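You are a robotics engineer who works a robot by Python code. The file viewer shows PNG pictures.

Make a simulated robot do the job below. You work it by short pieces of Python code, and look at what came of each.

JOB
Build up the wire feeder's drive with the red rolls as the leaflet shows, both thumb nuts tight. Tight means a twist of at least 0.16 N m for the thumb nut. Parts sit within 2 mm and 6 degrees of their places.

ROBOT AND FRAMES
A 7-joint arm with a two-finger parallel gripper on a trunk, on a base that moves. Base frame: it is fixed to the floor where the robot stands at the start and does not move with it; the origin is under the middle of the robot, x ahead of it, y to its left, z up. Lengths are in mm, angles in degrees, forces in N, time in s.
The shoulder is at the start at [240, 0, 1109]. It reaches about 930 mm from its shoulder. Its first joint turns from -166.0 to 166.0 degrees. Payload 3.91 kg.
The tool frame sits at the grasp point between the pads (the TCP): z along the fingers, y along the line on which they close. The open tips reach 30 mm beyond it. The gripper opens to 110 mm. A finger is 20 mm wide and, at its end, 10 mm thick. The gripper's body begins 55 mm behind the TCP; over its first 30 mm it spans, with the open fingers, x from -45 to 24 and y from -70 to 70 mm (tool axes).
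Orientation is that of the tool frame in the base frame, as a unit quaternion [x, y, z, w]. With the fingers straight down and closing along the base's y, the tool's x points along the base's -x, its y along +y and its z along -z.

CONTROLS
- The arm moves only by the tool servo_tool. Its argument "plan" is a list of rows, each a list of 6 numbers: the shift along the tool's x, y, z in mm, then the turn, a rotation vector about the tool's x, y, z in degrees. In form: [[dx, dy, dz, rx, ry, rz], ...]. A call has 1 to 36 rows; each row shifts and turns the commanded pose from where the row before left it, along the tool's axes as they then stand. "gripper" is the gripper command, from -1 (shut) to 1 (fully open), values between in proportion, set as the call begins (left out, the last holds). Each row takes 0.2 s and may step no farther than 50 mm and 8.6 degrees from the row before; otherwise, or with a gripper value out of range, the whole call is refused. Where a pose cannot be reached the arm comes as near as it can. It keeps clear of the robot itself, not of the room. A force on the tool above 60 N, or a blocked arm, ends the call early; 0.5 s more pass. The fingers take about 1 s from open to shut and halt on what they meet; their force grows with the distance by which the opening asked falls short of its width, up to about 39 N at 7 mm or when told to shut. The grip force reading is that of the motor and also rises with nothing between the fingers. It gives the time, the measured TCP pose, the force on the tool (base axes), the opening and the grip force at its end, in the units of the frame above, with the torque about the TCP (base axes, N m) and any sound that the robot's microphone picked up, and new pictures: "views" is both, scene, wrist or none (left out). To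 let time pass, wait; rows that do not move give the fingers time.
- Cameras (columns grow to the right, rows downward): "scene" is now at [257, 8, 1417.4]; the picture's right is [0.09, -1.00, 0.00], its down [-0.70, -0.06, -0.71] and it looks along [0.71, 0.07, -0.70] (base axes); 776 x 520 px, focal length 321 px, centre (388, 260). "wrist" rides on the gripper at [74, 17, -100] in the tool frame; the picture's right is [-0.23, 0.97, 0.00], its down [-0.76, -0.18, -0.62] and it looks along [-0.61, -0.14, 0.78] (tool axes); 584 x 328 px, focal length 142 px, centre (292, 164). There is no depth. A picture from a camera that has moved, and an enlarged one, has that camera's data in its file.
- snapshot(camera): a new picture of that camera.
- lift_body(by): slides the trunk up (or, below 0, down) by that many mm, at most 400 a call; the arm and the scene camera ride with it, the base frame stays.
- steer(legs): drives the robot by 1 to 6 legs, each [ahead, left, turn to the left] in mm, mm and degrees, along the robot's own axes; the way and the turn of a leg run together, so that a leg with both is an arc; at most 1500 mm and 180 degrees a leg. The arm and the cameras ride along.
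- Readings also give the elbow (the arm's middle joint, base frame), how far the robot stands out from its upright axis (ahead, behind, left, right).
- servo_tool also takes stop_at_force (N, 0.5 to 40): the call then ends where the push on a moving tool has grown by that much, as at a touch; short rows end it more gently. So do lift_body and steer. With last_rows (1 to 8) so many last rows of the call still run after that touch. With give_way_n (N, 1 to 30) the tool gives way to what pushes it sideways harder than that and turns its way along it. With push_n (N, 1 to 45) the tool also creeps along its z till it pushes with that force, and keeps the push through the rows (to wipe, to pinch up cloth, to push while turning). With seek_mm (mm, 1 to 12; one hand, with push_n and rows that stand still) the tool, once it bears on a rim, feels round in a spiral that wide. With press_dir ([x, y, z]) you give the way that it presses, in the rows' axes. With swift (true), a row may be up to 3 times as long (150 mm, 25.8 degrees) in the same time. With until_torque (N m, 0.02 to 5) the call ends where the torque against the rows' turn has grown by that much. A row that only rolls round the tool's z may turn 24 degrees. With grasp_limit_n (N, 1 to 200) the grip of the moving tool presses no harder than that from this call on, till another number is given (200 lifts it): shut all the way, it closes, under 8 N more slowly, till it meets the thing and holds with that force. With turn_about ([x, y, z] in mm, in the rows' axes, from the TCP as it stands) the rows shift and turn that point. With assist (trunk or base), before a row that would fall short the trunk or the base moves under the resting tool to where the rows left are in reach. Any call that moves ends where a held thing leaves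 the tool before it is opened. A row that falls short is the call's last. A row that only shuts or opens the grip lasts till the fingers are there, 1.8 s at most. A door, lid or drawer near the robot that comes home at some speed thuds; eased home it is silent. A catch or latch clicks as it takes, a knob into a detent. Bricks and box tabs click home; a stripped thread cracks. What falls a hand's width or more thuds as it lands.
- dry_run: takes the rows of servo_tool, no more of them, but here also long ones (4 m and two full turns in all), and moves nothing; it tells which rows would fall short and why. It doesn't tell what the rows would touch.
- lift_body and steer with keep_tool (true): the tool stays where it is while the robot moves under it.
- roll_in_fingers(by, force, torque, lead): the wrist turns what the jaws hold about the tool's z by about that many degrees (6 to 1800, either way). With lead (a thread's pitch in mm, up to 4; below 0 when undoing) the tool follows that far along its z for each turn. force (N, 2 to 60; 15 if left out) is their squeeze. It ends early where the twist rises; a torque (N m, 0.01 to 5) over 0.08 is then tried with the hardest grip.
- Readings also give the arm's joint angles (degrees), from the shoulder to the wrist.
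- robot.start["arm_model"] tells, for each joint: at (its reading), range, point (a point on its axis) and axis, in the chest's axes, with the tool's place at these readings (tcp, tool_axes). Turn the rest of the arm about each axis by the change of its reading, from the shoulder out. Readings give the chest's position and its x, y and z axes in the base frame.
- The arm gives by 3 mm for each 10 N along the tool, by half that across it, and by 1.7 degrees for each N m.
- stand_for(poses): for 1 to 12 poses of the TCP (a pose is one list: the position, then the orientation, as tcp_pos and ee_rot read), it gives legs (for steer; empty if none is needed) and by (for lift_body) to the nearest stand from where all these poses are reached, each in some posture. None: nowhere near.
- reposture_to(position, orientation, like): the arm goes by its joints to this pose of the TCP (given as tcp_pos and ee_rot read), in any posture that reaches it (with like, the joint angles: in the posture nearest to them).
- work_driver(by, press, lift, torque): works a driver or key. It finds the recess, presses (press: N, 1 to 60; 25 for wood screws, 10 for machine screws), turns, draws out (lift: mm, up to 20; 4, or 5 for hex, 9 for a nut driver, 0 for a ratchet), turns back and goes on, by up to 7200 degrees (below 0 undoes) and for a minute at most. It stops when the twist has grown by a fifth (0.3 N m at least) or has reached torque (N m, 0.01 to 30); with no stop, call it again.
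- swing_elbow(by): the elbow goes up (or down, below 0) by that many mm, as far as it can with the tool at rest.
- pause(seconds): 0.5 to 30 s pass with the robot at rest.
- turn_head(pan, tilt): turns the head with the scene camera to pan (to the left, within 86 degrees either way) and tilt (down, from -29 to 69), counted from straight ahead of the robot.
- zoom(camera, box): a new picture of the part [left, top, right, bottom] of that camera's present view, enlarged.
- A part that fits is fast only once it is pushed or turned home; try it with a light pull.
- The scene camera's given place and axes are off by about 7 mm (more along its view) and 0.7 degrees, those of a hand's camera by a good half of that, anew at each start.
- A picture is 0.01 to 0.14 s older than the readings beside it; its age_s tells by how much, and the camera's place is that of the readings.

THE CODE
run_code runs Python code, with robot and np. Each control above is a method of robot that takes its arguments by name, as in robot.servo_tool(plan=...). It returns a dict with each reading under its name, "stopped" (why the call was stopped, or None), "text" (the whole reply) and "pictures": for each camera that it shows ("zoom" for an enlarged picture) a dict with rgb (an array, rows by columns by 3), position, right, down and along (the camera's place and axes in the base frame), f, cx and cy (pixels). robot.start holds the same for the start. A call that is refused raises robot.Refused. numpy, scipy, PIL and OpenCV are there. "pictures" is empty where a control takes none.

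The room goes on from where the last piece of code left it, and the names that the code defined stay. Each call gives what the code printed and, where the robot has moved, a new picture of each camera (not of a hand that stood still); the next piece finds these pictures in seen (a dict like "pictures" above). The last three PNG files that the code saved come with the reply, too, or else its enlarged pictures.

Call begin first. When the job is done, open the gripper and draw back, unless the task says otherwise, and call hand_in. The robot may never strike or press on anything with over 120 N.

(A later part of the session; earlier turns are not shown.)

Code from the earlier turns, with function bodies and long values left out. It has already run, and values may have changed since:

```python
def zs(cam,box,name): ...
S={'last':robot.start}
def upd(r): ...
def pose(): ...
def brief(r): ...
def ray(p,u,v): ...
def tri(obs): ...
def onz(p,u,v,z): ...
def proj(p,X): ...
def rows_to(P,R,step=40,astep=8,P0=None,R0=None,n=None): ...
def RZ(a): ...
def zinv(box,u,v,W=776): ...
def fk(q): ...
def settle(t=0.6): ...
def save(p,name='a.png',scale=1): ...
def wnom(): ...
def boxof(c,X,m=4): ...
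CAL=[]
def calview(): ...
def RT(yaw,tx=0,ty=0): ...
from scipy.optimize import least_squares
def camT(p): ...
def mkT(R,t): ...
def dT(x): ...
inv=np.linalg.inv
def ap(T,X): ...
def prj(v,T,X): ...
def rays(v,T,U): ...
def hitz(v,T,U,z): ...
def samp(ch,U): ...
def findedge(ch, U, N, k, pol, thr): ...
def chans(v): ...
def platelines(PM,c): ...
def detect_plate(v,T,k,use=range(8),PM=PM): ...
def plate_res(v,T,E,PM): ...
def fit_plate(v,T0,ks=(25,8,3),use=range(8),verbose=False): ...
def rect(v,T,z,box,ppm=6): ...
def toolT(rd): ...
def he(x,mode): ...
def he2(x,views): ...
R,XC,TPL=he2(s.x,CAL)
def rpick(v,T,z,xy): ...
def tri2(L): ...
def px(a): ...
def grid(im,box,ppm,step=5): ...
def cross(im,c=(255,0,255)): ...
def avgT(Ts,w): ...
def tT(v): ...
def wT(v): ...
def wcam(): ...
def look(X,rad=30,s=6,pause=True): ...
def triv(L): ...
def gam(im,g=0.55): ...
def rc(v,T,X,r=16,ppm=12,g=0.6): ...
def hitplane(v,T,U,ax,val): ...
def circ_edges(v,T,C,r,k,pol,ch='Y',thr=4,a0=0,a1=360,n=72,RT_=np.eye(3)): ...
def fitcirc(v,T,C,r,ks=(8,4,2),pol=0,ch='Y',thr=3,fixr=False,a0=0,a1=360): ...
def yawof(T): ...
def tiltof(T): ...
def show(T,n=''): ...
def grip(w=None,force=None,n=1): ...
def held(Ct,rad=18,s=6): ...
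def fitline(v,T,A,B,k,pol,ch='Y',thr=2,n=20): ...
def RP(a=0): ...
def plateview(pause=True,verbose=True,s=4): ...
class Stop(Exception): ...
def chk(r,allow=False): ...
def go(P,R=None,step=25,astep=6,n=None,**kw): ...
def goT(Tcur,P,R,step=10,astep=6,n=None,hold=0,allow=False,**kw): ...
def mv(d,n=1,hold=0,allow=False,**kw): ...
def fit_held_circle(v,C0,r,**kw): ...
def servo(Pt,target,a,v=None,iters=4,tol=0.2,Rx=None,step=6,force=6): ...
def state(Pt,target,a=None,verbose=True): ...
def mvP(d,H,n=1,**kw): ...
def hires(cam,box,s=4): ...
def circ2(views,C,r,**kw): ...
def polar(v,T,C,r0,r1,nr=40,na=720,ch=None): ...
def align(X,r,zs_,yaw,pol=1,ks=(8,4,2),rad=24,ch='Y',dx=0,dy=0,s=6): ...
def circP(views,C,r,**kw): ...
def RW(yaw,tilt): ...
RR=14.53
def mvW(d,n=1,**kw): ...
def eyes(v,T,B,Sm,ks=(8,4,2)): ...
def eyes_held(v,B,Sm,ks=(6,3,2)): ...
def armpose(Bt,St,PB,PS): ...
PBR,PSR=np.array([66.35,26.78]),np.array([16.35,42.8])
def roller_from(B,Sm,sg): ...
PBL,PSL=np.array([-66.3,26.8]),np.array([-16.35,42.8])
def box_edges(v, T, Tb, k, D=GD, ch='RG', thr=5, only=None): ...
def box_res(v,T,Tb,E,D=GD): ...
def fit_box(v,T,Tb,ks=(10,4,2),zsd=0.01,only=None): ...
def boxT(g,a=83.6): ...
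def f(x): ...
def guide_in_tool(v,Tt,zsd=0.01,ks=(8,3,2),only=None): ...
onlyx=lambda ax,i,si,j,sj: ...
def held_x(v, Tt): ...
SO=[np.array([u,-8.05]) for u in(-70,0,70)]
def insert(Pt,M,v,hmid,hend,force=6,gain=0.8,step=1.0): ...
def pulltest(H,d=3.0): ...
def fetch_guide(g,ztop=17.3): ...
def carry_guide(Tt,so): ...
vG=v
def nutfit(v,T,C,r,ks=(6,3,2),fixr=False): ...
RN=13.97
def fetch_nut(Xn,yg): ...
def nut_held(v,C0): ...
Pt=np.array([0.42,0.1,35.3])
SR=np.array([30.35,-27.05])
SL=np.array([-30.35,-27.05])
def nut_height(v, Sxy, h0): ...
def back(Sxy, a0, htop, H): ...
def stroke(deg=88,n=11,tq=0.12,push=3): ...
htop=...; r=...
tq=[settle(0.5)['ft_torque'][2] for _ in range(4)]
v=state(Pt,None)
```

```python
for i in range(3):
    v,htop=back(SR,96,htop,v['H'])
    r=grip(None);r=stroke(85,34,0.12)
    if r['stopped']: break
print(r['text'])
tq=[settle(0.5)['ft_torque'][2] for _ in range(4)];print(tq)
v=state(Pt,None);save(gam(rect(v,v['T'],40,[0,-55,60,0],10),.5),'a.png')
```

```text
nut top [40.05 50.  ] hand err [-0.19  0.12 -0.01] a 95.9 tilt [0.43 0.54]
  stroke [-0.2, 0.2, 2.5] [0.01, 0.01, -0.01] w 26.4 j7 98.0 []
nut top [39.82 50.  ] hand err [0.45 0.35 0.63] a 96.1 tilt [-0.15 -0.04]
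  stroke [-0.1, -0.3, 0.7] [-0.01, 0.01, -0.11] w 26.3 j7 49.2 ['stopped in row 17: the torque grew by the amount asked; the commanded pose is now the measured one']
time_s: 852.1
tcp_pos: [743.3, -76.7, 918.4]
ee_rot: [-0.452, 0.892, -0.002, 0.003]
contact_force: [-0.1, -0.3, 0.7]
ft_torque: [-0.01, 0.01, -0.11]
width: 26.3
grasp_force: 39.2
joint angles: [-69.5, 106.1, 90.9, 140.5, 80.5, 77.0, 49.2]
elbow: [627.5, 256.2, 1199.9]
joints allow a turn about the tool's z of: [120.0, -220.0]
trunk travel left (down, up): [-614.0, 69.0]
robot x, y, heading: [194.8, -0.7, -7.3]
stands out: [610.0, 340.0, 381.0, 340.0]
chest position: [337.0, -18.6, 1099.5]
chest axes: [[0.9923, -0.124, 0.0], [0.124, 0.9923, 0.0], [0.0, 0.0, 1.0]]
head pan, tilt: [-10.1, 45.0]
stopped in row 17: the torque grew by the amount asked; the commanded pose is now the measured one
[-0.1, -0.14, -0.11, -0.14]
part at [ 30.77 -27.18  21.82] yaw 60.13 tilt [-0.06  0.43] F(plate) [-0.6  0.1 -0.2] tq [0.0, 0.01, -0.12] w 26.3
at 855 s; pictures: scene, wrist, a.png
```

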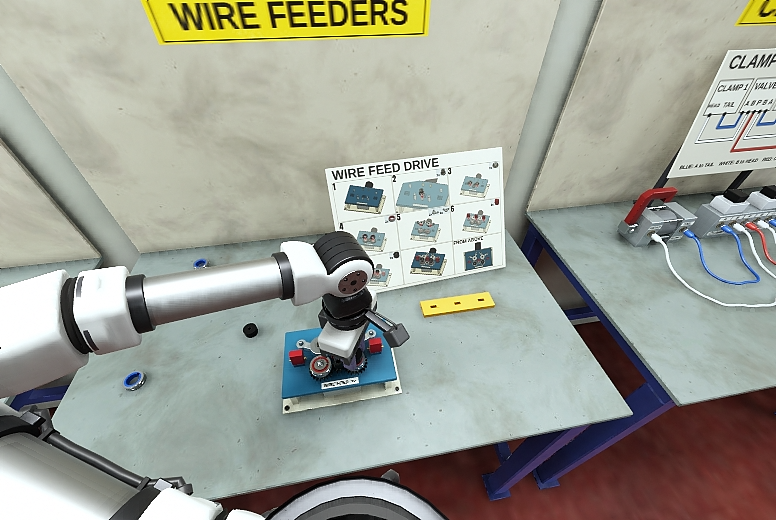

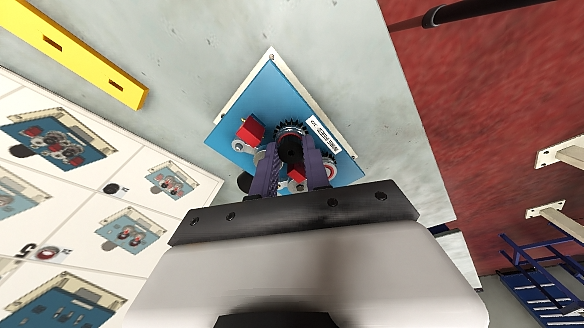

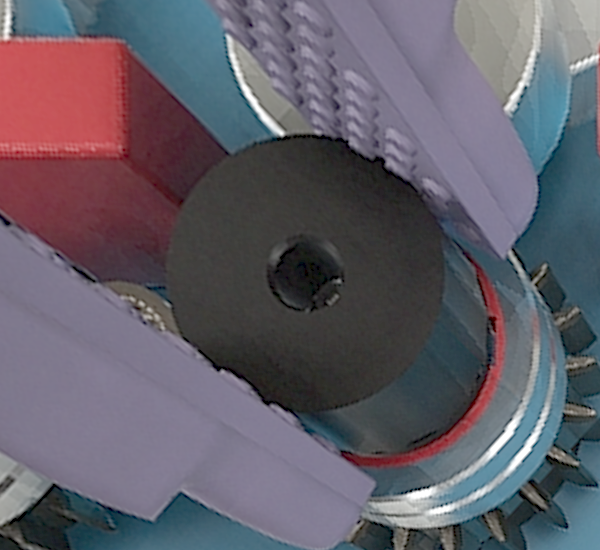

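```python
def tqz(n=4): return float(np.mean([settle(0.5)['ft_torque'][2] for _ in range(n)]))
def creep(goal=0.22,step=1.0,nmax=30):
    log=[]
    for i in range(nmax):
        r=mv([0,0,0,0,0,step],1,hold=1);t=np.mean([r['ft_torque'][2],tqz(2)])
        log.append((r['joint angles'][6],round(yawof(toolT(r)),1),round(float(t),3)))
        if t>goal: break
    print(log);return t
t=creep(0.22,1.0,12)
```

```text
[(49.6, np.float64(53.4), 0.14), (50.8, np.float64(52.2), 0.155), (51.6, np.float64(51.3), 0.15), (52.8, np.float64(50.2), 0.16), (53.5, np.float64(49.5), 0.193), (54.7, np.float64(48.3), 0.2), (55.8, np.float64(47.3), 0.203), (56.5, np.float64(46.7), 0.208), (57.6, np.float64(45.4), 0.23)]
at 869 s; pictures: scene, wrist
```

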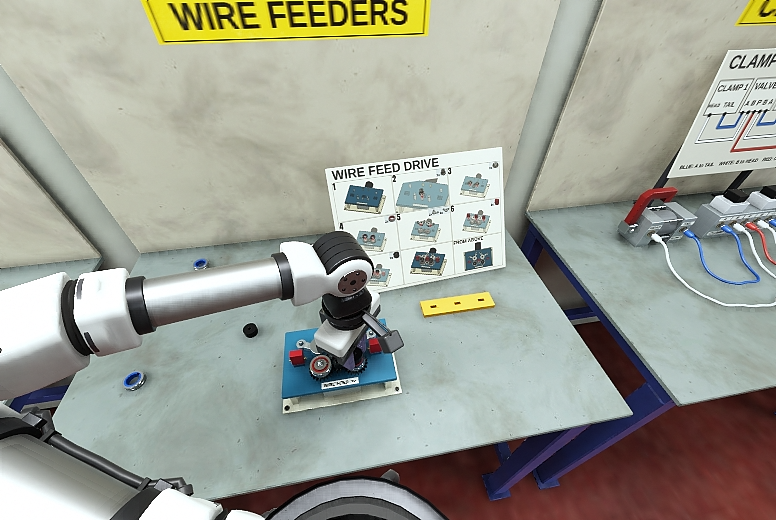

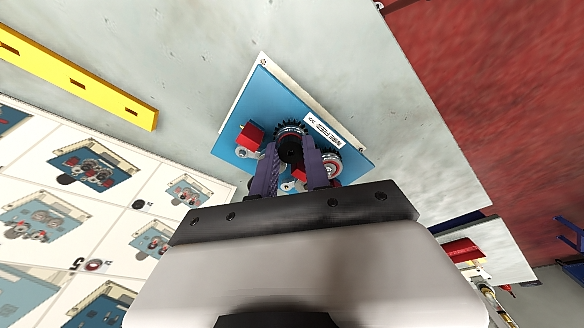

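```python
mv([0,0,0,0,0,1.2],1,hold=1);print('twist',tqz(10))
grip(33);print('open',tqz(6))
v=plateview(verbose=False);print(nut_height(v,SR,39.7))
mv([0,0,-50],10,stop_at_force=5)
grip(60)
v=plateview();CAL.append(v);print(nut_height(v,SR,39.7));save(v,'a.png')
Xn2=hitz(vG,TPL@vG['T'],[996,489],817);print(Xn2)
```

```text
twist 0.22799999999999998
open -0.01
(np.float64(39.5673864165735), 38)
[34, 20, 38, 38, 6, 6, 18, 18] med res 0.07
hand in plate [ 30.54 -27.42 106.91] yaw 140.08 tilt [0.09 0.27]
  vs readings [ 0.45 -0.34 -0.72]
(np.float64(39.449976233573004), 31)
[911.77274245 123.87166614 817.        ]
at 883 s; pictures: scene, wrist, a.png
```

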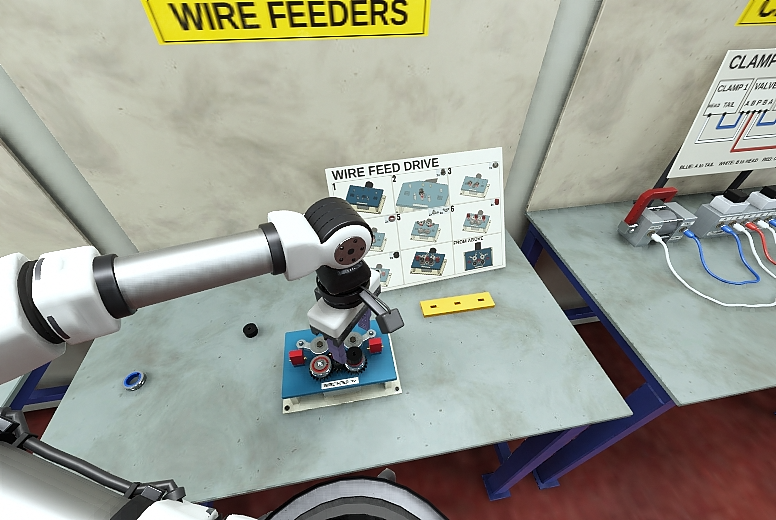

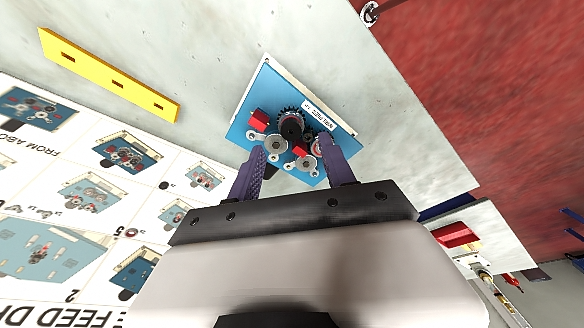

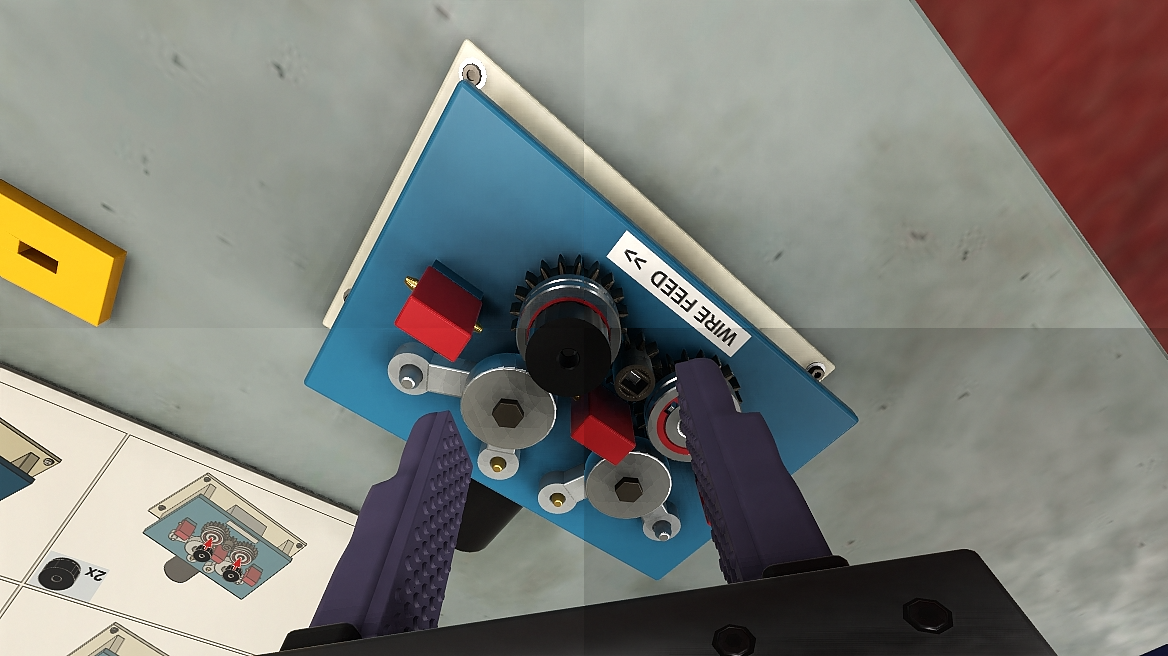

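```python
go([900,120,975],RZ(130))
vh=fetch_nut(Xn2,150);Cn=nut_held(vh,[0,0,17.3]);print(Cn);save(rc(vh,XC,[0,0,17.3],20,16,.4),'b.png')
```

```text
[911.93 123.63 817.  ] 13.926 72 0.008 [ 0.67 -0.62 49.42]
[910.85 123.76 817.  ] 14.008 72 0.009 [-0.93 -0.21 34.73]
[911.52 123.35 817.  ] 13.966 72 0.006 [ 0.81  0.62 17.03]
[ 0.78  0.62 17.07]
{'stopped': None, 'time_s': 897.6, 'tcp_pos': [911.9, 122.7, 832.8], 'ee_rot': [0.966, -0.26, 0.0, -0.001], 'contact_force': [-0.4, -0.5, 0.3], 'ft_torque': [0.03, 0.02, 0.04], 'width': 26.2, 'grasp_force': 39.4, 'joint angles': [-74.0, 98.3, 106.9, 102.6, 85.4, 71.9, -3.7]}
(array([-0.45984412,  0.15375309, 17.3       ]), 72, 0.007887420457205252)
at 899 s; pictures: scene, wrist, b.png
```

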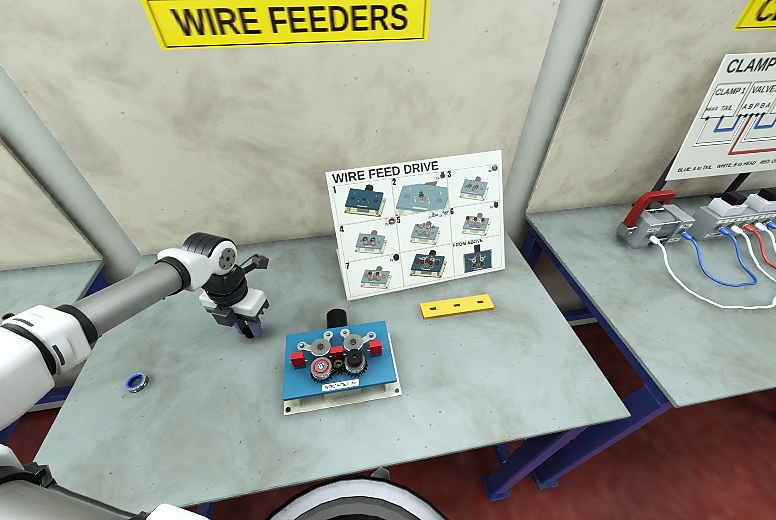

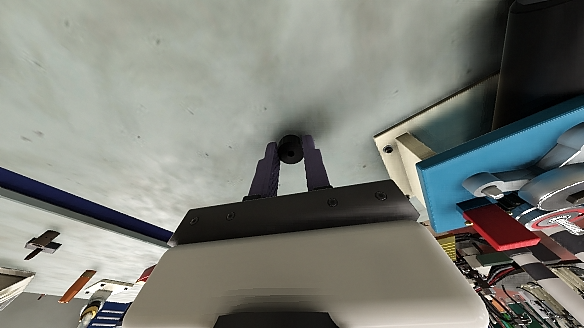

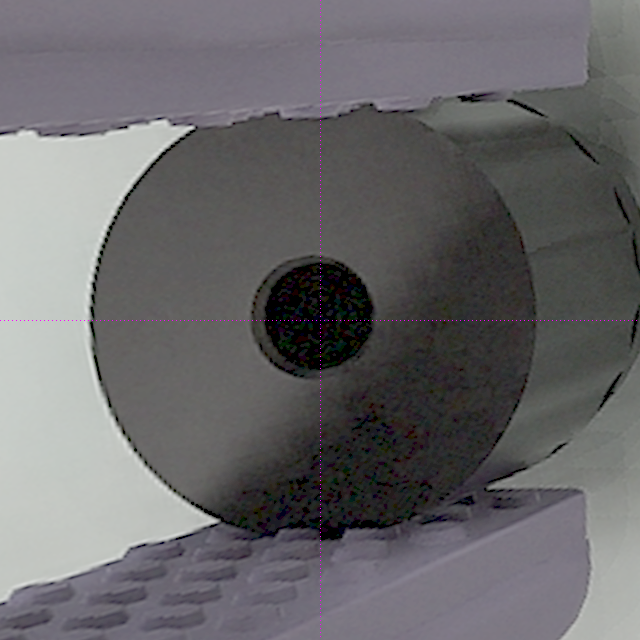

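```python
def nut_held2(v,C0):
    C=np.array(C0,float);o=XC[:3,3]
    for k in(5,2):
        Q=np.vstack([circ_edges(v,XC,C,RN,k,-1,'Y',3,130,230,40),circ_edges(v,XC,C,RN,k,0,'Y',0.8,-45,50,40)])
        s=least_squares(lambda x:np.linalg.norm(hitz(v,XC,Q,x[2])[:,:2]-x[:2],axis=1)-RN,C,loss='cauchy',f_scale=.08);C=s.x
    return np.round(C,2),len(Q),round(float(np.median(np.abs(s.fun))),3)
print(nut_held2(vh,[-0.6,0.1,17.6]))
aN=172
P,_=pose()
go([P[0],P[1],975],RZ(150),step=10)
go(ap(TPL,[*SL,104]),RZ(-6.26+aN),step=15,astep=3);brief(S['last'])
vh=held([0,0,22],14);Cn=nut_held2(vh,[-0.6,0.1,17.6]);print(Cn)
v=plateview();CAL.append(v);save(v,'a.png')
```

```text
(array([-0.35,  0.17, 17.17]), 79, 0.009)
{'stopped': None, 'time_s': 905.9, 'tcp_pos': [749.2, -13.5, 964.7], 'ee_rot': [0.992, -0.124, -0.002, -0.001], 'contact_force': [0.5, -0.2, -0.1], 'ft_torque': [0.0, 0.0, -0.03], 'width': 26.2, 'grasp_force': 39.1, 'joint angles': [-82.2, 108.1, 84.3, 138.7, 73.5, 80.3, -48.7]}
(array([-0.35,  0.18, 17.19]), 78, 0.011)
[27, 30, 11, 18, 0, 0, 11, 12] med res 0.04
hand in plate [-33.31 -27.92 103.29] yaw -98.2 tilt [ 0.01 -0.22]
  vs readings [ 0.17  0.42 -0.35]
at 907 s; pictures: scene, wrist, a.png
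```

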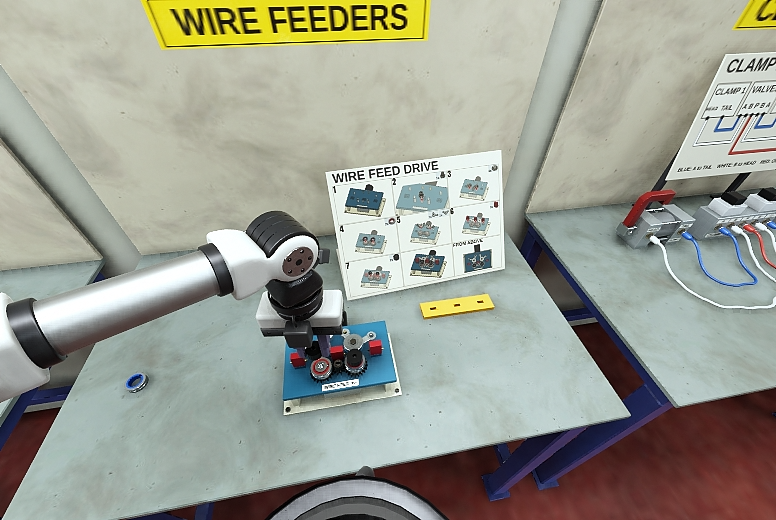

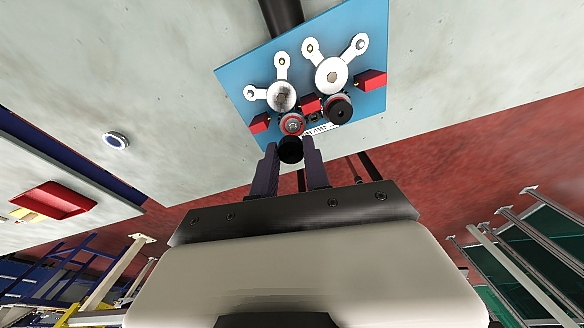

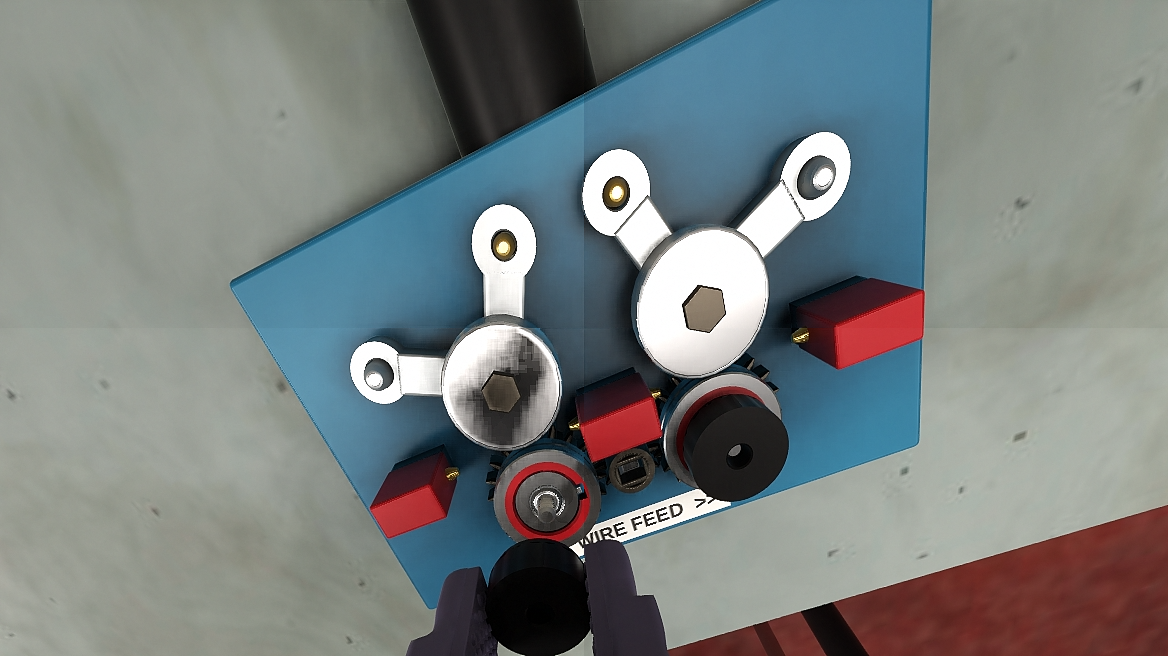

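```python
Pt=np.array([-0.35,0.17,35.2])
v=servo(Pt,[*SL,48],aN,v,iters=1,tol=0.7)
v=servo(Pt,[*SL,37.5],aN,v,iters=2,tol=0.6,step=2.5)
print([len(e) for e in v['E']],np.round(v['H'][:3,3]-(inv(TPL)@tT(v))[:3,3],2))
v=insert(Pt,SL,v,35.0,22,force=4,gain=0.7)
print([len(e) for e in v['E']]);save(v,'a.png')
```

```text
err [-2.83 -1.38 20.09] ang [-0.22 -0.01 -0.21] n 109
err [1.04 0.47 0.76] ang [ 0.22 -0.19  0.31] n 100
err [ 1.04  0.47 11.26] ang [ 0.22 -0.19  0.31] n 100
err [ 1.81  0.23 -1.01] ang [ 0.2  -0.19 -0.17] n 97
err [-0.25  0.62 -1.02] ang [-0.2   0.4  -0.17] n 99
[26, 29, 15, 13, 0, 0, 7, 9] [-0.01  0.41  0.48]
part at [-30.69 -27.58  35.32] yaw -188.18 tilt [-0.4  -0.21] F(plate) [ 0.  -0.4 -0.4] tq [0.02, 0.01, -0.02] w 26.2
part at [-30.52 -26.59  35.26] yaw -188.17 tilt [-0.39 -0.2 ] F(plate) [-0.2  0.1 -0.3] tq [-0.03, -0.02, 0.02] w 26.2
stopped in row 12: the force on the tool changed by as much as was asked; the commanded pose now lies on the row's line, as far along as the tool got
part at [-30.85 -27.69  27.47] yaw -188.19 tilt [-0.22 -0.05] F(plate) [ 1.5  0.7 -0.1] tq [-0.12, -0.05, -0.07] w 26.1
[25, 29, 15, 12, 0, 0, 7, 8]
at 918 s; pictures: scene, wrist, a.png
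```

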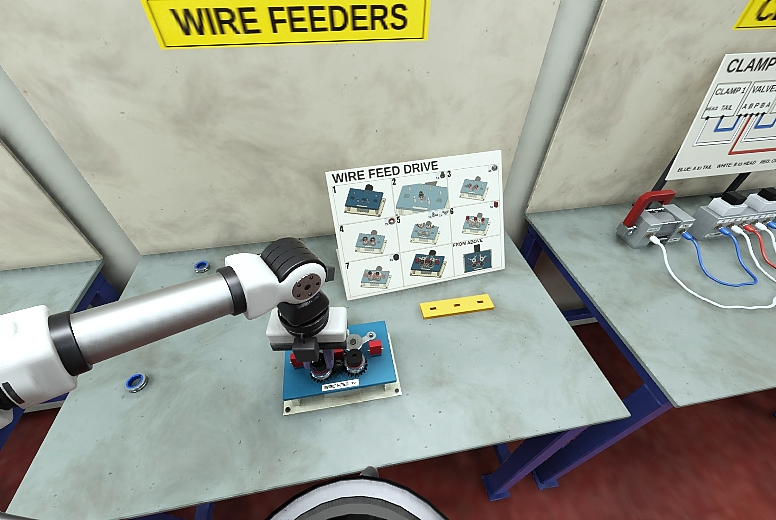

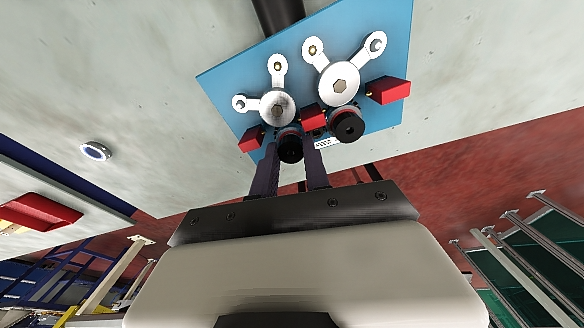

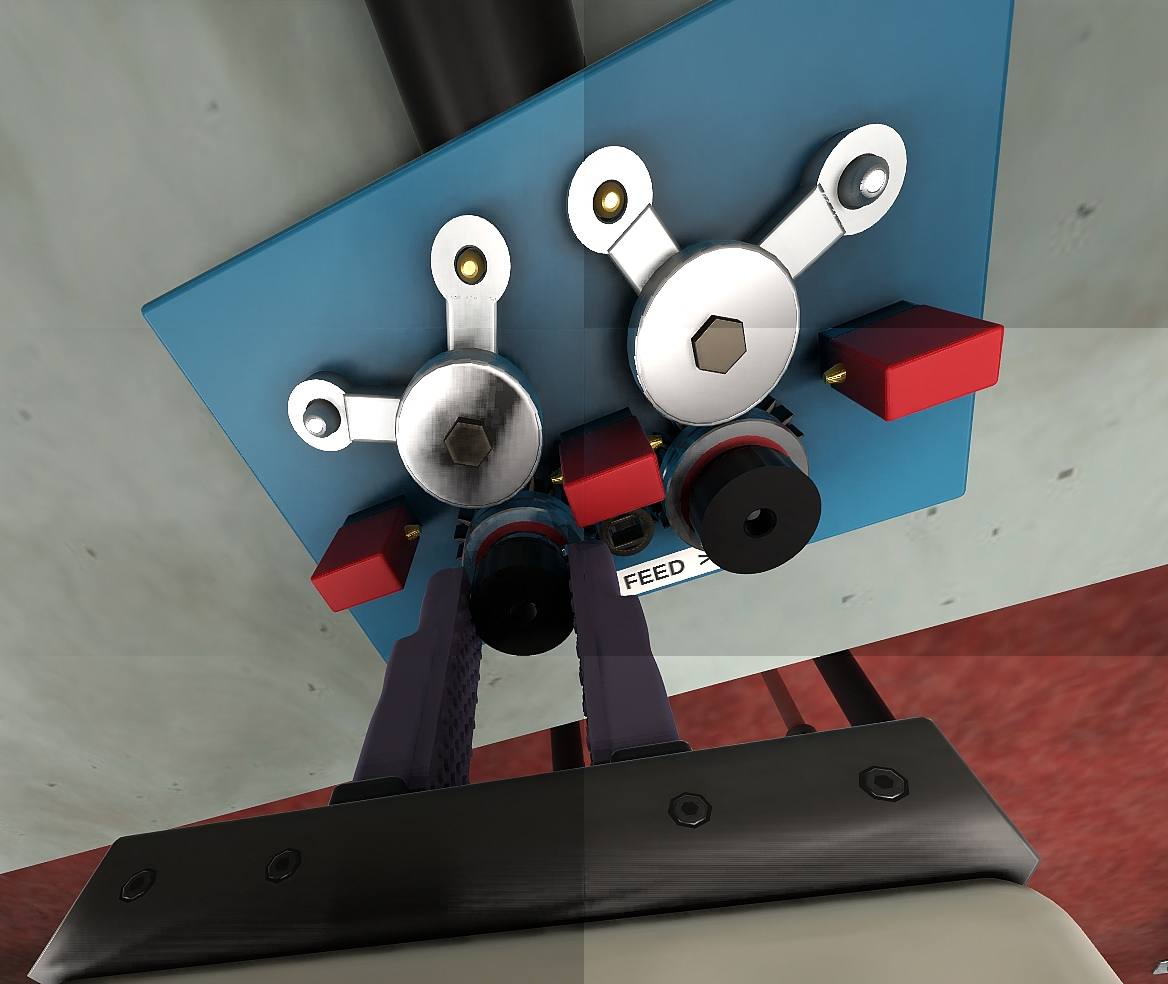

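```python
r=mvP([0.5,0.55,0.4],v['H'],1,hold=1)
v=state(Pt,None)
r=mvP([0,0,-6],v['H'],10,allow=True,stop_at_force=5);print(r['stopped'])
v=state(Pt,None);save(gam(rect(v,v['T'],40,[-60,-55,0,0],10),.5),'a.png')
```

```text
part at [-30.83 -27.66  27.43] yaw -188.17 tilt [-0.37 -0.17] F(plate) [1.  0.3 0.1] tq [0.0, -0.03, 0.02] w 26.1
stopped in row 5: the force on the tool changed by as much as was asked; the commanded pose now lies on the row's line, as far along as the tool got
part at [-30.7  -27.34  25.71] yaw -188.17 tilt [-0.38 -0.2 ] F(plate) [ 0.1 -0.1 -0.1] tq [-0.01, -0.02, 0.01] w 26.1
at 921 s; pictures: scene, wrist, a.png
```

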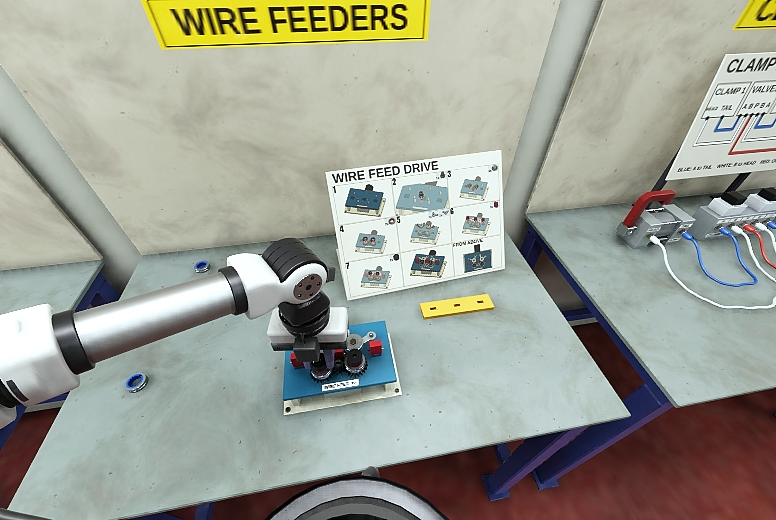

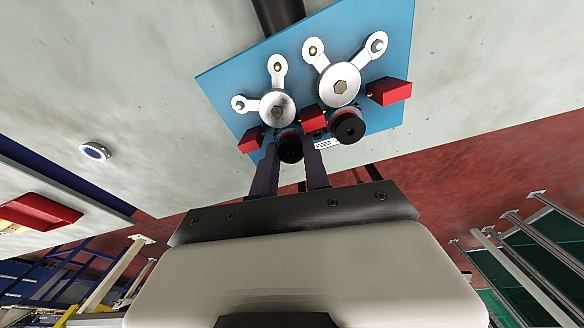

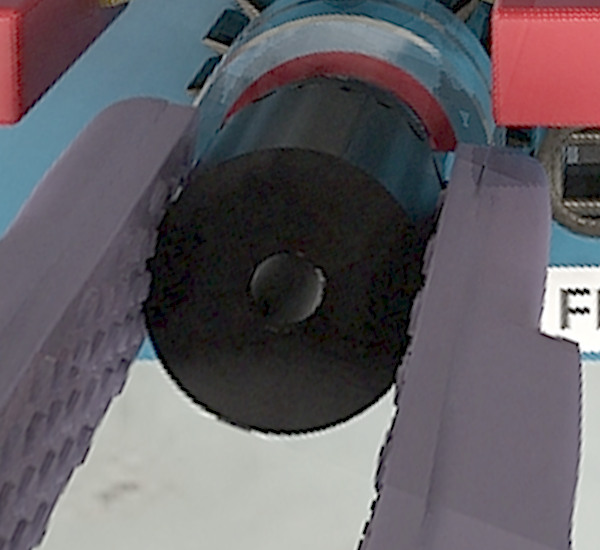

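```python
r=stroke(88,11,0.14,4)
v=state(Pt,None);htop=43.4
if not r['stopped']:
    for i in range(2):
        v,htop=back(SL,172,htop,v['H'])
        r=grip(None);r=stroke()
        if r['stopped']: break
    v=state(Pt,None)
print(nut_height(v,SL,htop));save(gam(rect(v,v['T'],40,[-60,-55,0,0],10),.5),'a.png')
```

```text
stroke [-2.8, 1.1, 5.7] [-0.01, 0.03, 0.01] w 26.1 j7 35.6 []
part at [-30.73 -26.99  25.6 ] yaw 84.05 tilt [-0.42 -0.04] F(plate) [-0.8 -2.8  5.6] tq [0.03, 0.0, -0.01] w 26.1
nut top [43.46 48.  ] hand err [-0.27  0.03 -1.07] a 172.0 tilt [-0.05 -0.14]
  stroke [-0.1, -0.6, 2.7] [-0.02, -0.01, 0.03] w 26.2 j7 36.2 []
nut top [43.23 44.  ] hand err [ 0.2   0.17 -0.41] a 171.8 tilt [0.2  0.01]
  stroke [0.7, 0.5, 2.7] [0.02, 0.01, 0.06] w 26.0 j7 36.2 []
part at [-30.48 -27.05  24.82] yaw 84.13 tilt [-0.  -0.1] F(plate) [-0.3 -0.   2.6] tq [-0.03, 0.01, 0.04] w 26.0
(np.float64(42.98869070588091), 44)
at 946 s; pictures: scene, wrist, a.png
```

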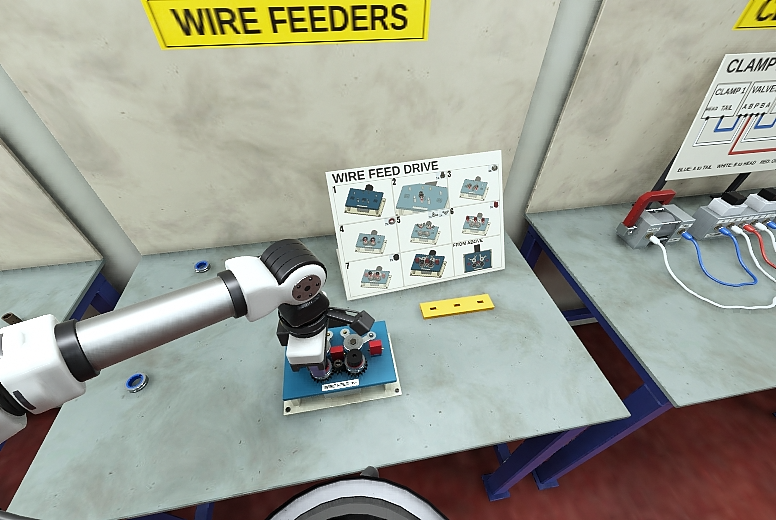

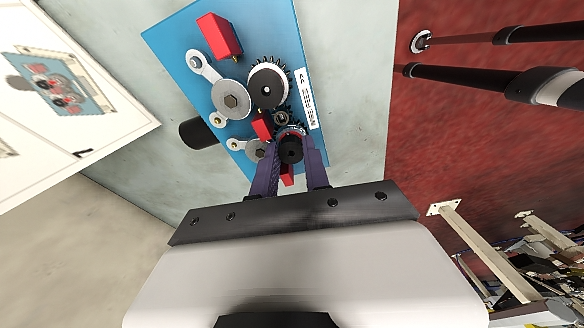

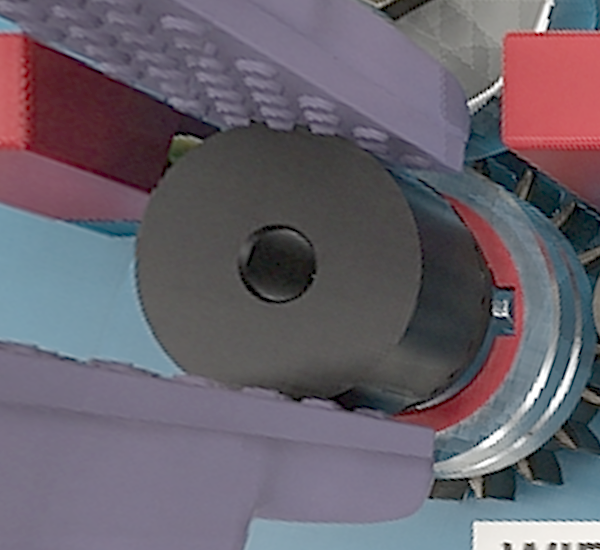

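```python
for i in range(6):
    v,htop=back(SL,172,htop,v['H'])
    r=grip(None);r=stroke()
    if r['stopped']: break
v=state(Pt,None);print(nut_height(v,SL,htop),S['last']['elbow'],S['last']['joint angles']);save(gam(rect(v,v['T'],40,[-60,-55,0,0],10),.5),'a.png')
```

```text
nut top [43.01 47.  ] hand err [0.01 0.85 0.53] a 171.9 tilt [ 0.19 -0.16]
  stroke [-3.7, 1.3, 3.3] [-0.02, 0.23, 0.03] w 26.2 j7 36.5 []
nut top [42.71 47.  ] hand err [ 0.71  0.06 -0.  ] a 172.2 tilt [0.06 0.15]
  stroke [0.0, 1.4, 3.0] [0.01, 0.07, 0.06] w 26.2 j7 35.9 []
nut top [42.51 43.  ] hand err [ 0.24 -0.14 -0.77] a 171.4 tilt [0.01 0.06]
  stroke [0.2, 0.6, 2.0] [0.02, 0.04, 0.03] w 26.3 j7 36.3 []
nut top [42.24 47.  ] hand err [-0.26 -0.14  0.13] a 171.9 tilt [-0.12 -0.32]
  stroke [-0.6, 0.1, 3.0] [0.01, 0.0, 0.06] w 26.5 j7 35.9 []
nut top [42. 49.] hand err [ 0.43  0.47 -0.01] a 171.8 tilt [-0.   -0.26]
  stroke [0.2, 0.1, 2.8] [0.0, 0.07, 0.02] w 26.5 j7 36.4 []
nut top [41.73 43.  ] hand err [0.35 0.73 0.05] a 172.1 tilt [ 0.33 -0.36]
  stroke [1.2, 3.3, 2.3] [0.05, 0.01, 0.03] w 26.6 j7 35.8 []
part at [-31.17 -27.01  23.74] yaw 84.26 tilt [-0.12 -0.24] F(plate) [-3.3  0.1  2.7] tq [0.03, 0.01, 0.03] w 26.6
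(np.float64(41.513579131883624), 49) [575.2, 293.6, 1176.1] [-79.8, 101.4, 90.7, 139.5, 82.8, 81.1, 35.8]
at 1008 s; pictures: scene, wrist, a.png
```

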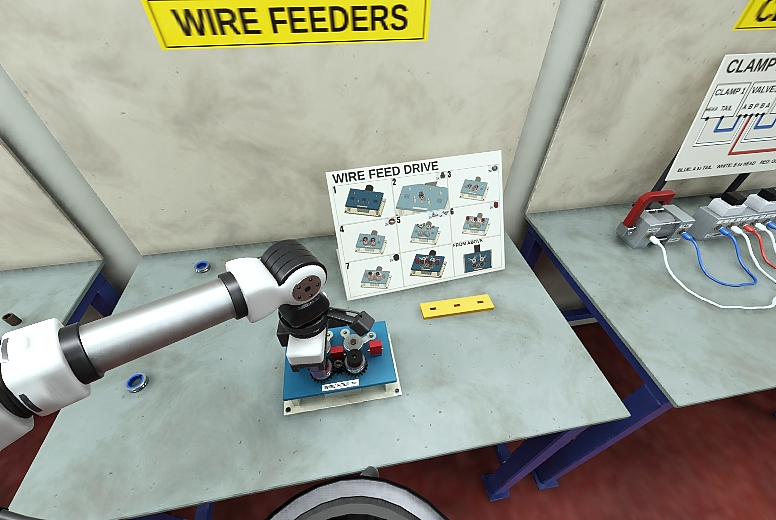

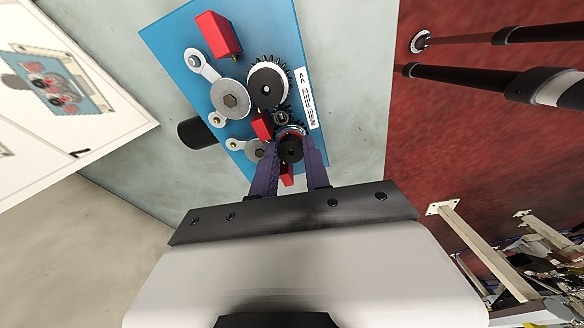

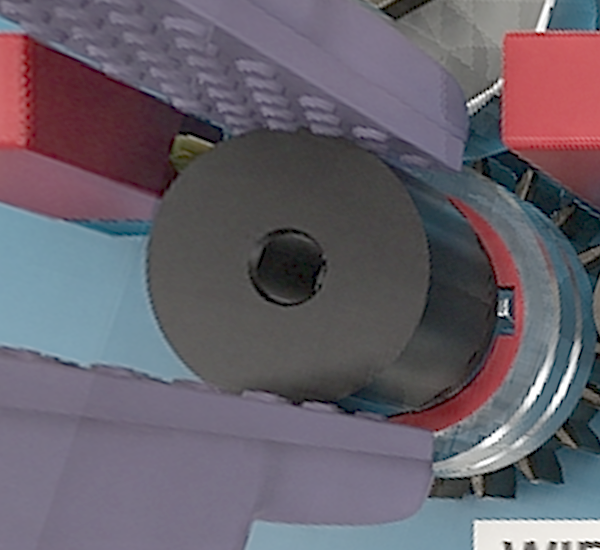

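```python
for i in range(9):
    v,htop=back(SL,172,htop,v['H'])
    r=grip(None);r=stroke() if htop>40.4 else stroke(85,34,0.12)
    if r['stopped']: break
print(r['stopped'],tqz())
v=state(Pt,None);print(nut_height(v,SL,htop),S['last']['elbow'],S['last']['joint angles']);save(gam(rect(v,v['T'],40,[-60,-55,0,0],10),.5),'a.png')
```

```text
nut top [41.51 44.  ] hand err [-0.17  0.23 -0.8 ] a 171.9 tilt [-0.16  0.11]
  stroke [-0.5, -0.9, 2.5] [-0.02, 0.01, 0.02] w 26.6 j7 36.1 []
nut top [41.28 46.  ] hand err [-0.01  0.01  0.75] a 171.8 tilt [-0.27 -0.16]
  stroke [0.4, 0.4, 3.0] [0.0, -0.01, 0.02] w 26.7 j7 36.1 []
nut top [41.05 44.  ] hand err [-0.32 -0.07 -0.75] a 171.9 tilt [ 0.03 -0.32]
  stroke [0.0, 0.9, 3.1] [0.02, 0.0, 0.02] w 26.6 j7 36.5 []
nut top [40.77 45.  ] hand err [-0.08 -0.42  0.13] a 172.2 tilt [ 0.04 -0.24]
  stroke [3.7, 0.4, 2.6] [0.01, 0.05, 0.03] w 26.5 j7 35.8 []
nut top [40.55 43.  ] hand err [ 0.06 -0.32 -0.09] a 171.5 tilt [ 0.09 -0.23]
  stroke [1.7, 2.7, 2.4] [0.17, -0.01, 0.0] w 26.6 j7 36.7 []
nut top [40.29 46.  ] hand err [-0.43 -0.55  0.14] a 172.2 tilt [-0.19 -0.05]
  stroke [2.8, 1.5, 2.1] [0.1, -0.09, 0.01] w 26.6 j7 33.2 []
nut top [40.01 42.  ] hand err [ 0.6  -0.15 -0.05] a 171.8 tilt [ 0.09 -0.22]
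  stroke [0.3, 2.0, 2.4] [0.05, 0.02, 0.02] w 26.1 j7 32.6 []
nut top [39.81 45.  ] hand err [-0.94  0.47  0.27] a 171.6 tilt [ 0.32 -0.15]
  stroke [-0.1, 0.0, 0.2] [0.0, 0.03, -0.15] w 26.4 j7 -15.2 ['stopped in row 17: the torque grew by the amount asked; the commanded pose is now the measured one']
stopped in row 17: the torque grew by the amount asked; the commanded pose is now the measured one -0.0675
part at [-30.33 -27.1   22.11] yaw -223.68 tilt [ 0.5  -0.47] F(plate) [-0.5  0.1  0.2] tq [-0.1, 0.05, 0.03] w 26.4
(np.float64(39.588635511675335), 50) [571.0, 287.5, 1200.1] [-79.9, 105.4, 92.6, 139.4, 81.1, 76.5, -15.2]
at 1100 s; pictures: scene, wrist, a.png
```

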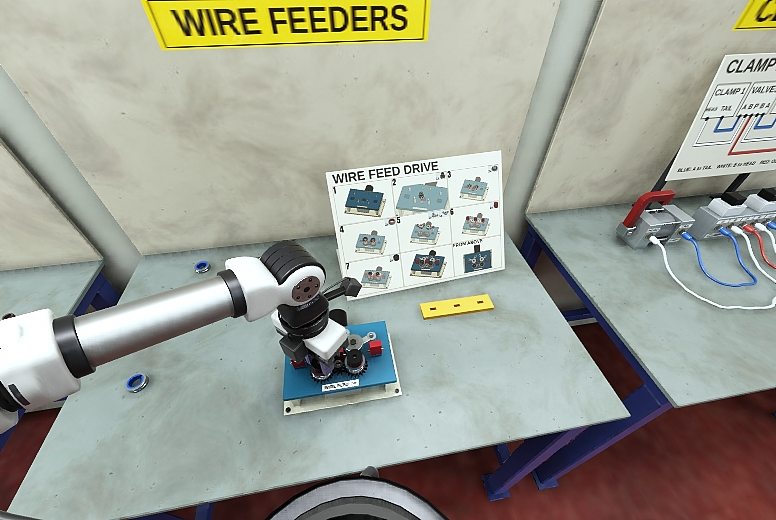

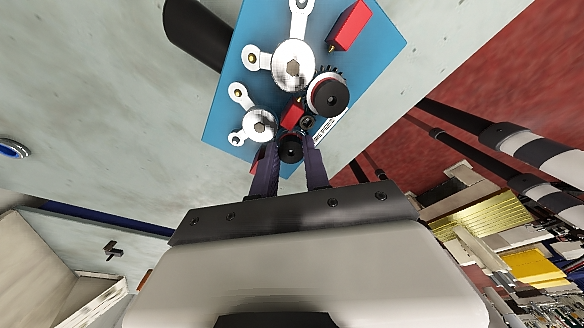

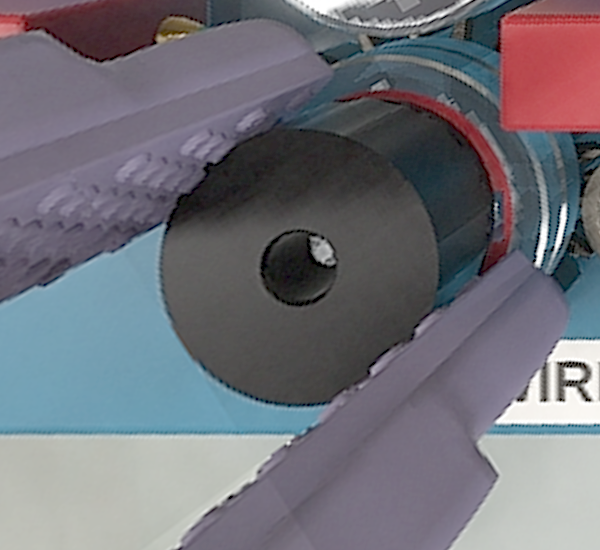

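```python
t=creep(0.222,1.0,14);print('twist',tqz(10))
```

```text
[(-14.6, np.float64(129.6), 0.15), (-13.7, np.float64(128.3), 0.145), (-13.0, np.float64(127.6), 0.163), (-11.9, np.float64(126.5), 0.163), (-11.3, np.float64(125.8), 0.193), (-10.1, np.float64(124.6), 0.208), (-9.0, np.float64(123.4), 0.2), (-8.5, np.float64(123.0), 0.217), (-7.3, np.float64(121.7), 0.22), (-6.3, np.float64(120.6), 0.237)]
twist 0.207
at 1120 s; pictures: scene, wrist
```

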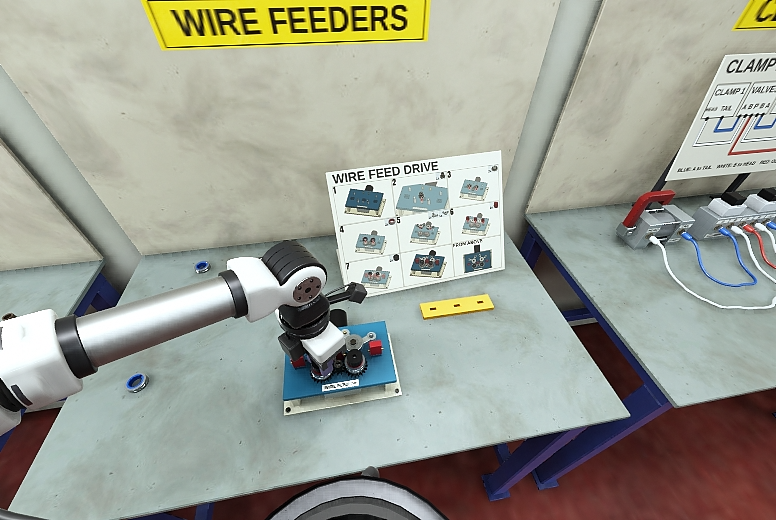

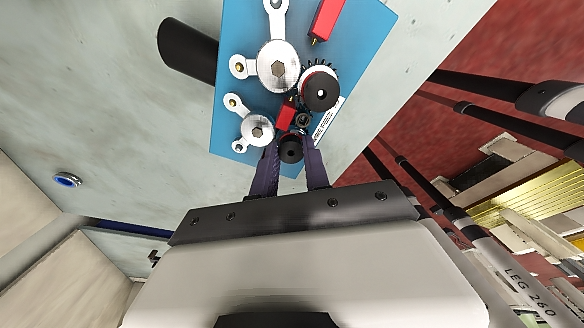

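```python
r=mv([0,0,0,0,0,1.2],1,hold=1);print(r['ft_torque'],'twist',tqz(6))
grip(33);print('open',tqz(4))
mv([0,0,-50],10,stop_at_force=5)
v=plateview(verbose=False)
goT(v['H'],[*SR,100],RP(60),step=10,astep=5)
v=servo(np.array([0,0,17.3]),[*SR,62],60,iters=1,tol=0.7)
v=servo(np.array([0,0,17.3]),[*SR,40],60,v,iters=2,tol=0.6,step=3,force=4)
r=grip(None);brief(r);print('gripped',tqz(4))
t=creep(0.2,0.7,3)
```

```text
[0.15, -0.1, 0.25] twist 0.25833333333333336
open -0.01
err [-0.66 -0.59 20.93] ang [ 0.12  0.06 -0.17] n 176
err [ 0.44 -0.28  0.33] ang [ 0.14  0.09 -0.16] n 160
err [ 0.44 -0.28 22.33] ang [ 0.14  0.09 -0.16] n 160
err [1.62 0.34 0.36] ang [-0.08  0.12  0.1 ] n 146
err [-0.2  -0.75 -0.66] ang [-0.19 -0.36  0.1 ] n 145
{'stopped': None, 'time_s': 1139.7, 'tcp_pos': [742.9, -77.9, 918.9], 'ee_rot': [-0.452, 0.892, -0.003, -0.004], 'contact_force': [1.5, -1.6, 0.6], 'ft_torque': [-0.03, 0.02, 0.0], 'width': 26.1, 'grasp_force': 38.8, 'joint angles': [-69.4, 99.3, 90.3, 140.3, 83.9, 82.2, 48.6]}
gripped -0.04
[(49.0, np.float64(53.6), 0.148), (49.4, np.float64(53.0), 0.232)]
at 1145 s; pictures: scene, wrist, 2130_zoom.png, 2131_zoom.png, 2132_zoom.png
```

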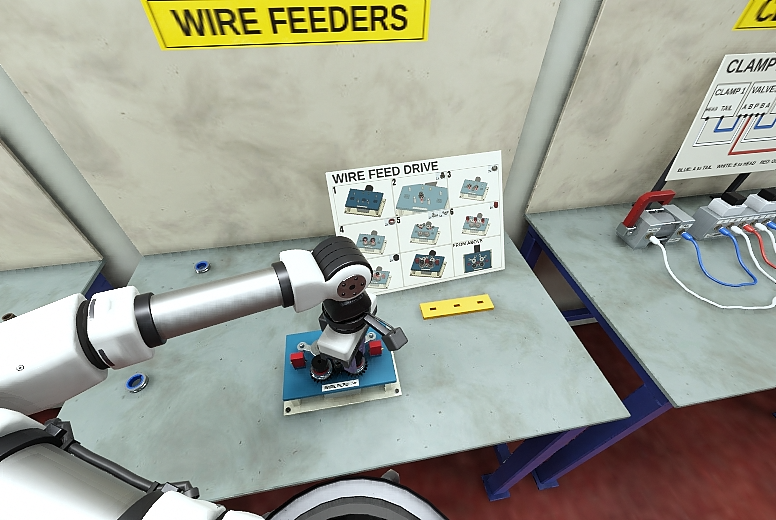

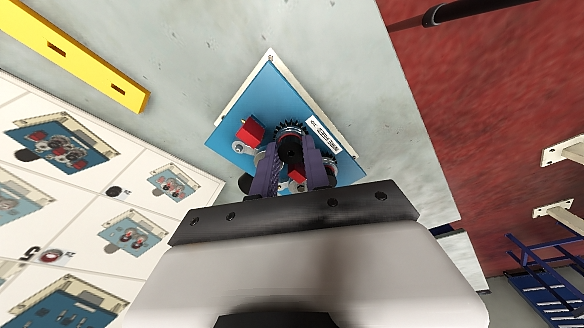

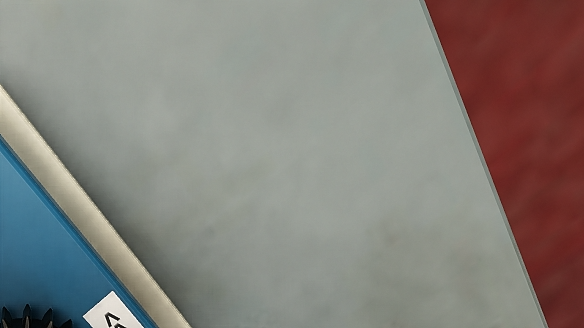

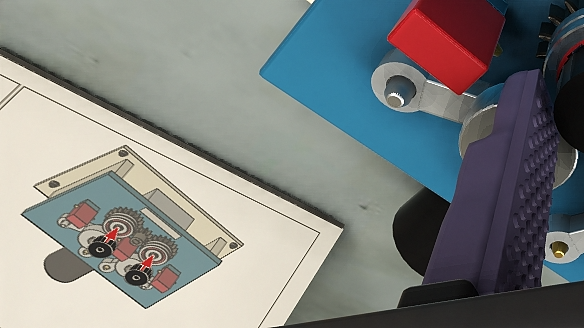

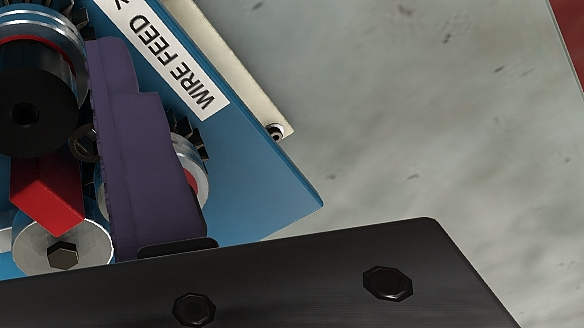

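```python
grip(33);settle(0.5)
mv([0,0,-55],10,stop_at_force=5)
go(ap(TPL,[0,10,115]),RZ(-6),gripper=1)
va=plateview()
go(ap(TPL,[-10,-5,118]),RZ(84))
vb=plateview()
for v in(va,vb):
    print('nuts',nut_height(v,SL,39.6),nut_height(v,SR,39.6))
    eyes(v,v['T'],[*PBL,10],[*PSL,10],ks=(4,2));eyes(v,v['T'],[*PBR,10],[*PSR,10],ks=(4,2))
    for so in SO: fit_box(v,v['T'],boxT([*so,38.2],0),ks=(5,2))
    for s_ in(SL,SR):
        o=v['T'][:3,3];a=np.degrees(np.arctan2(o[1]-s_[1],o[0]-s_[0]))
        print('roll',fitcirc(v,v['T'],[*s_,21.75],RR,ks=(4,2),pol=1,ch='RG',a0=a-70,a1=a+70,fixr=True))
save(va,'a.png');save(gam(rect(vb,vb['T'],15,[-100,-65,100,65],5.5),.7),'b.png')
```

```text
[30, 31, 36, 55, 6, 6, 18, 18] med res 0.05
hand in plate [  0.8   10.65 115.83] yaw 90.32 tilt [-0.25 -0.27]
  vs readings [ 0.21 -0.25  0.4 ]
[35, 31, 41, 56, 6, 6, 18, 18] med res 0.06
hand in plate [ -9.29  -5.92 119.42] yaw -179.78 tilt [-0.1   0.16]
  vs readings [-0.26 -0.18 -0.67]
nuts (np.float64(39.91562463434721), 36) (np.float64(39.78107955012884), 45)
big [-66.21  27.11  10.  ] 9.0 61 small [-16.21  43.15  10.  ] 9.01 60 dist 52.51 ang -162.21
big [66.43 26.84 10.  ] 9.02 59 small [16.37 42.56 10.  ] 9.01 62 dist 52.48 ang -17.44
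box [-70.08  -7.98  38.2 ] ang -0.75 [(0, 13), (0, 14), (1, 14), (2, 14), (2, 4)] res 0.169
box [ 0.38 -7.94 38.2 ] ang -0.44 [(0, 14), (1, 7), (1, 14), (2, 7), (2, 6)] res 0.212
box [69.94 -8.16 38.2 ] ang 0.48 [(0, 14), (0, 14), (1, 14), (2, 14), (2, 14)] res 0.042
roll (array([-30.3026435 , -27.73646789,  21.75      ]), 14.53, 72, 0.015558227000648017)
roll (array([ 30.0436879 , -26.36114617,  21.75      ]), 14.53, 71, 0.021310617331851134)
nuts (np.float64(39.62085725734525), 49) (np.float64(40.07606080983001), 42)
big [-66.09  27.08  10.  ] 9.01 57 small [-16.14  43.13  10.  ] 9.02 66 dist 52.46 ang -162.18
big [66.51 26.85 10.  ] 9.02 57 small [16.42 42.56 10.  ] 9.02 56 dist 52.49 ang -17.42
box [-69.86  -8.14  38.2 ] ang -0.76 [(0, 5), (0, 14), (1, 14), (2, 13), (2, 12)] res 0.041
box [-0.3 -8.1 38.2] ang -0.68 [(0, 14), (1, 14), (2, 14), (2, 8)] res 0.149
box [70.   -8.14 38.2 ] ang -0.11 [(0, 14), (1, 14), (1, 14), (2, 13), (2, 12)] res 0.058
roll (array([-30.25989067, -27.79477416,  21.75      ]), 14.53, 72, 0.05299707651809804)
roll (array([ 29.83192685, -26.51626542,  21.75      ]), 14.53, 63, 0.0366531804642003)
at 1156 s; pictures: scene, wrist, a.png, b.png
```

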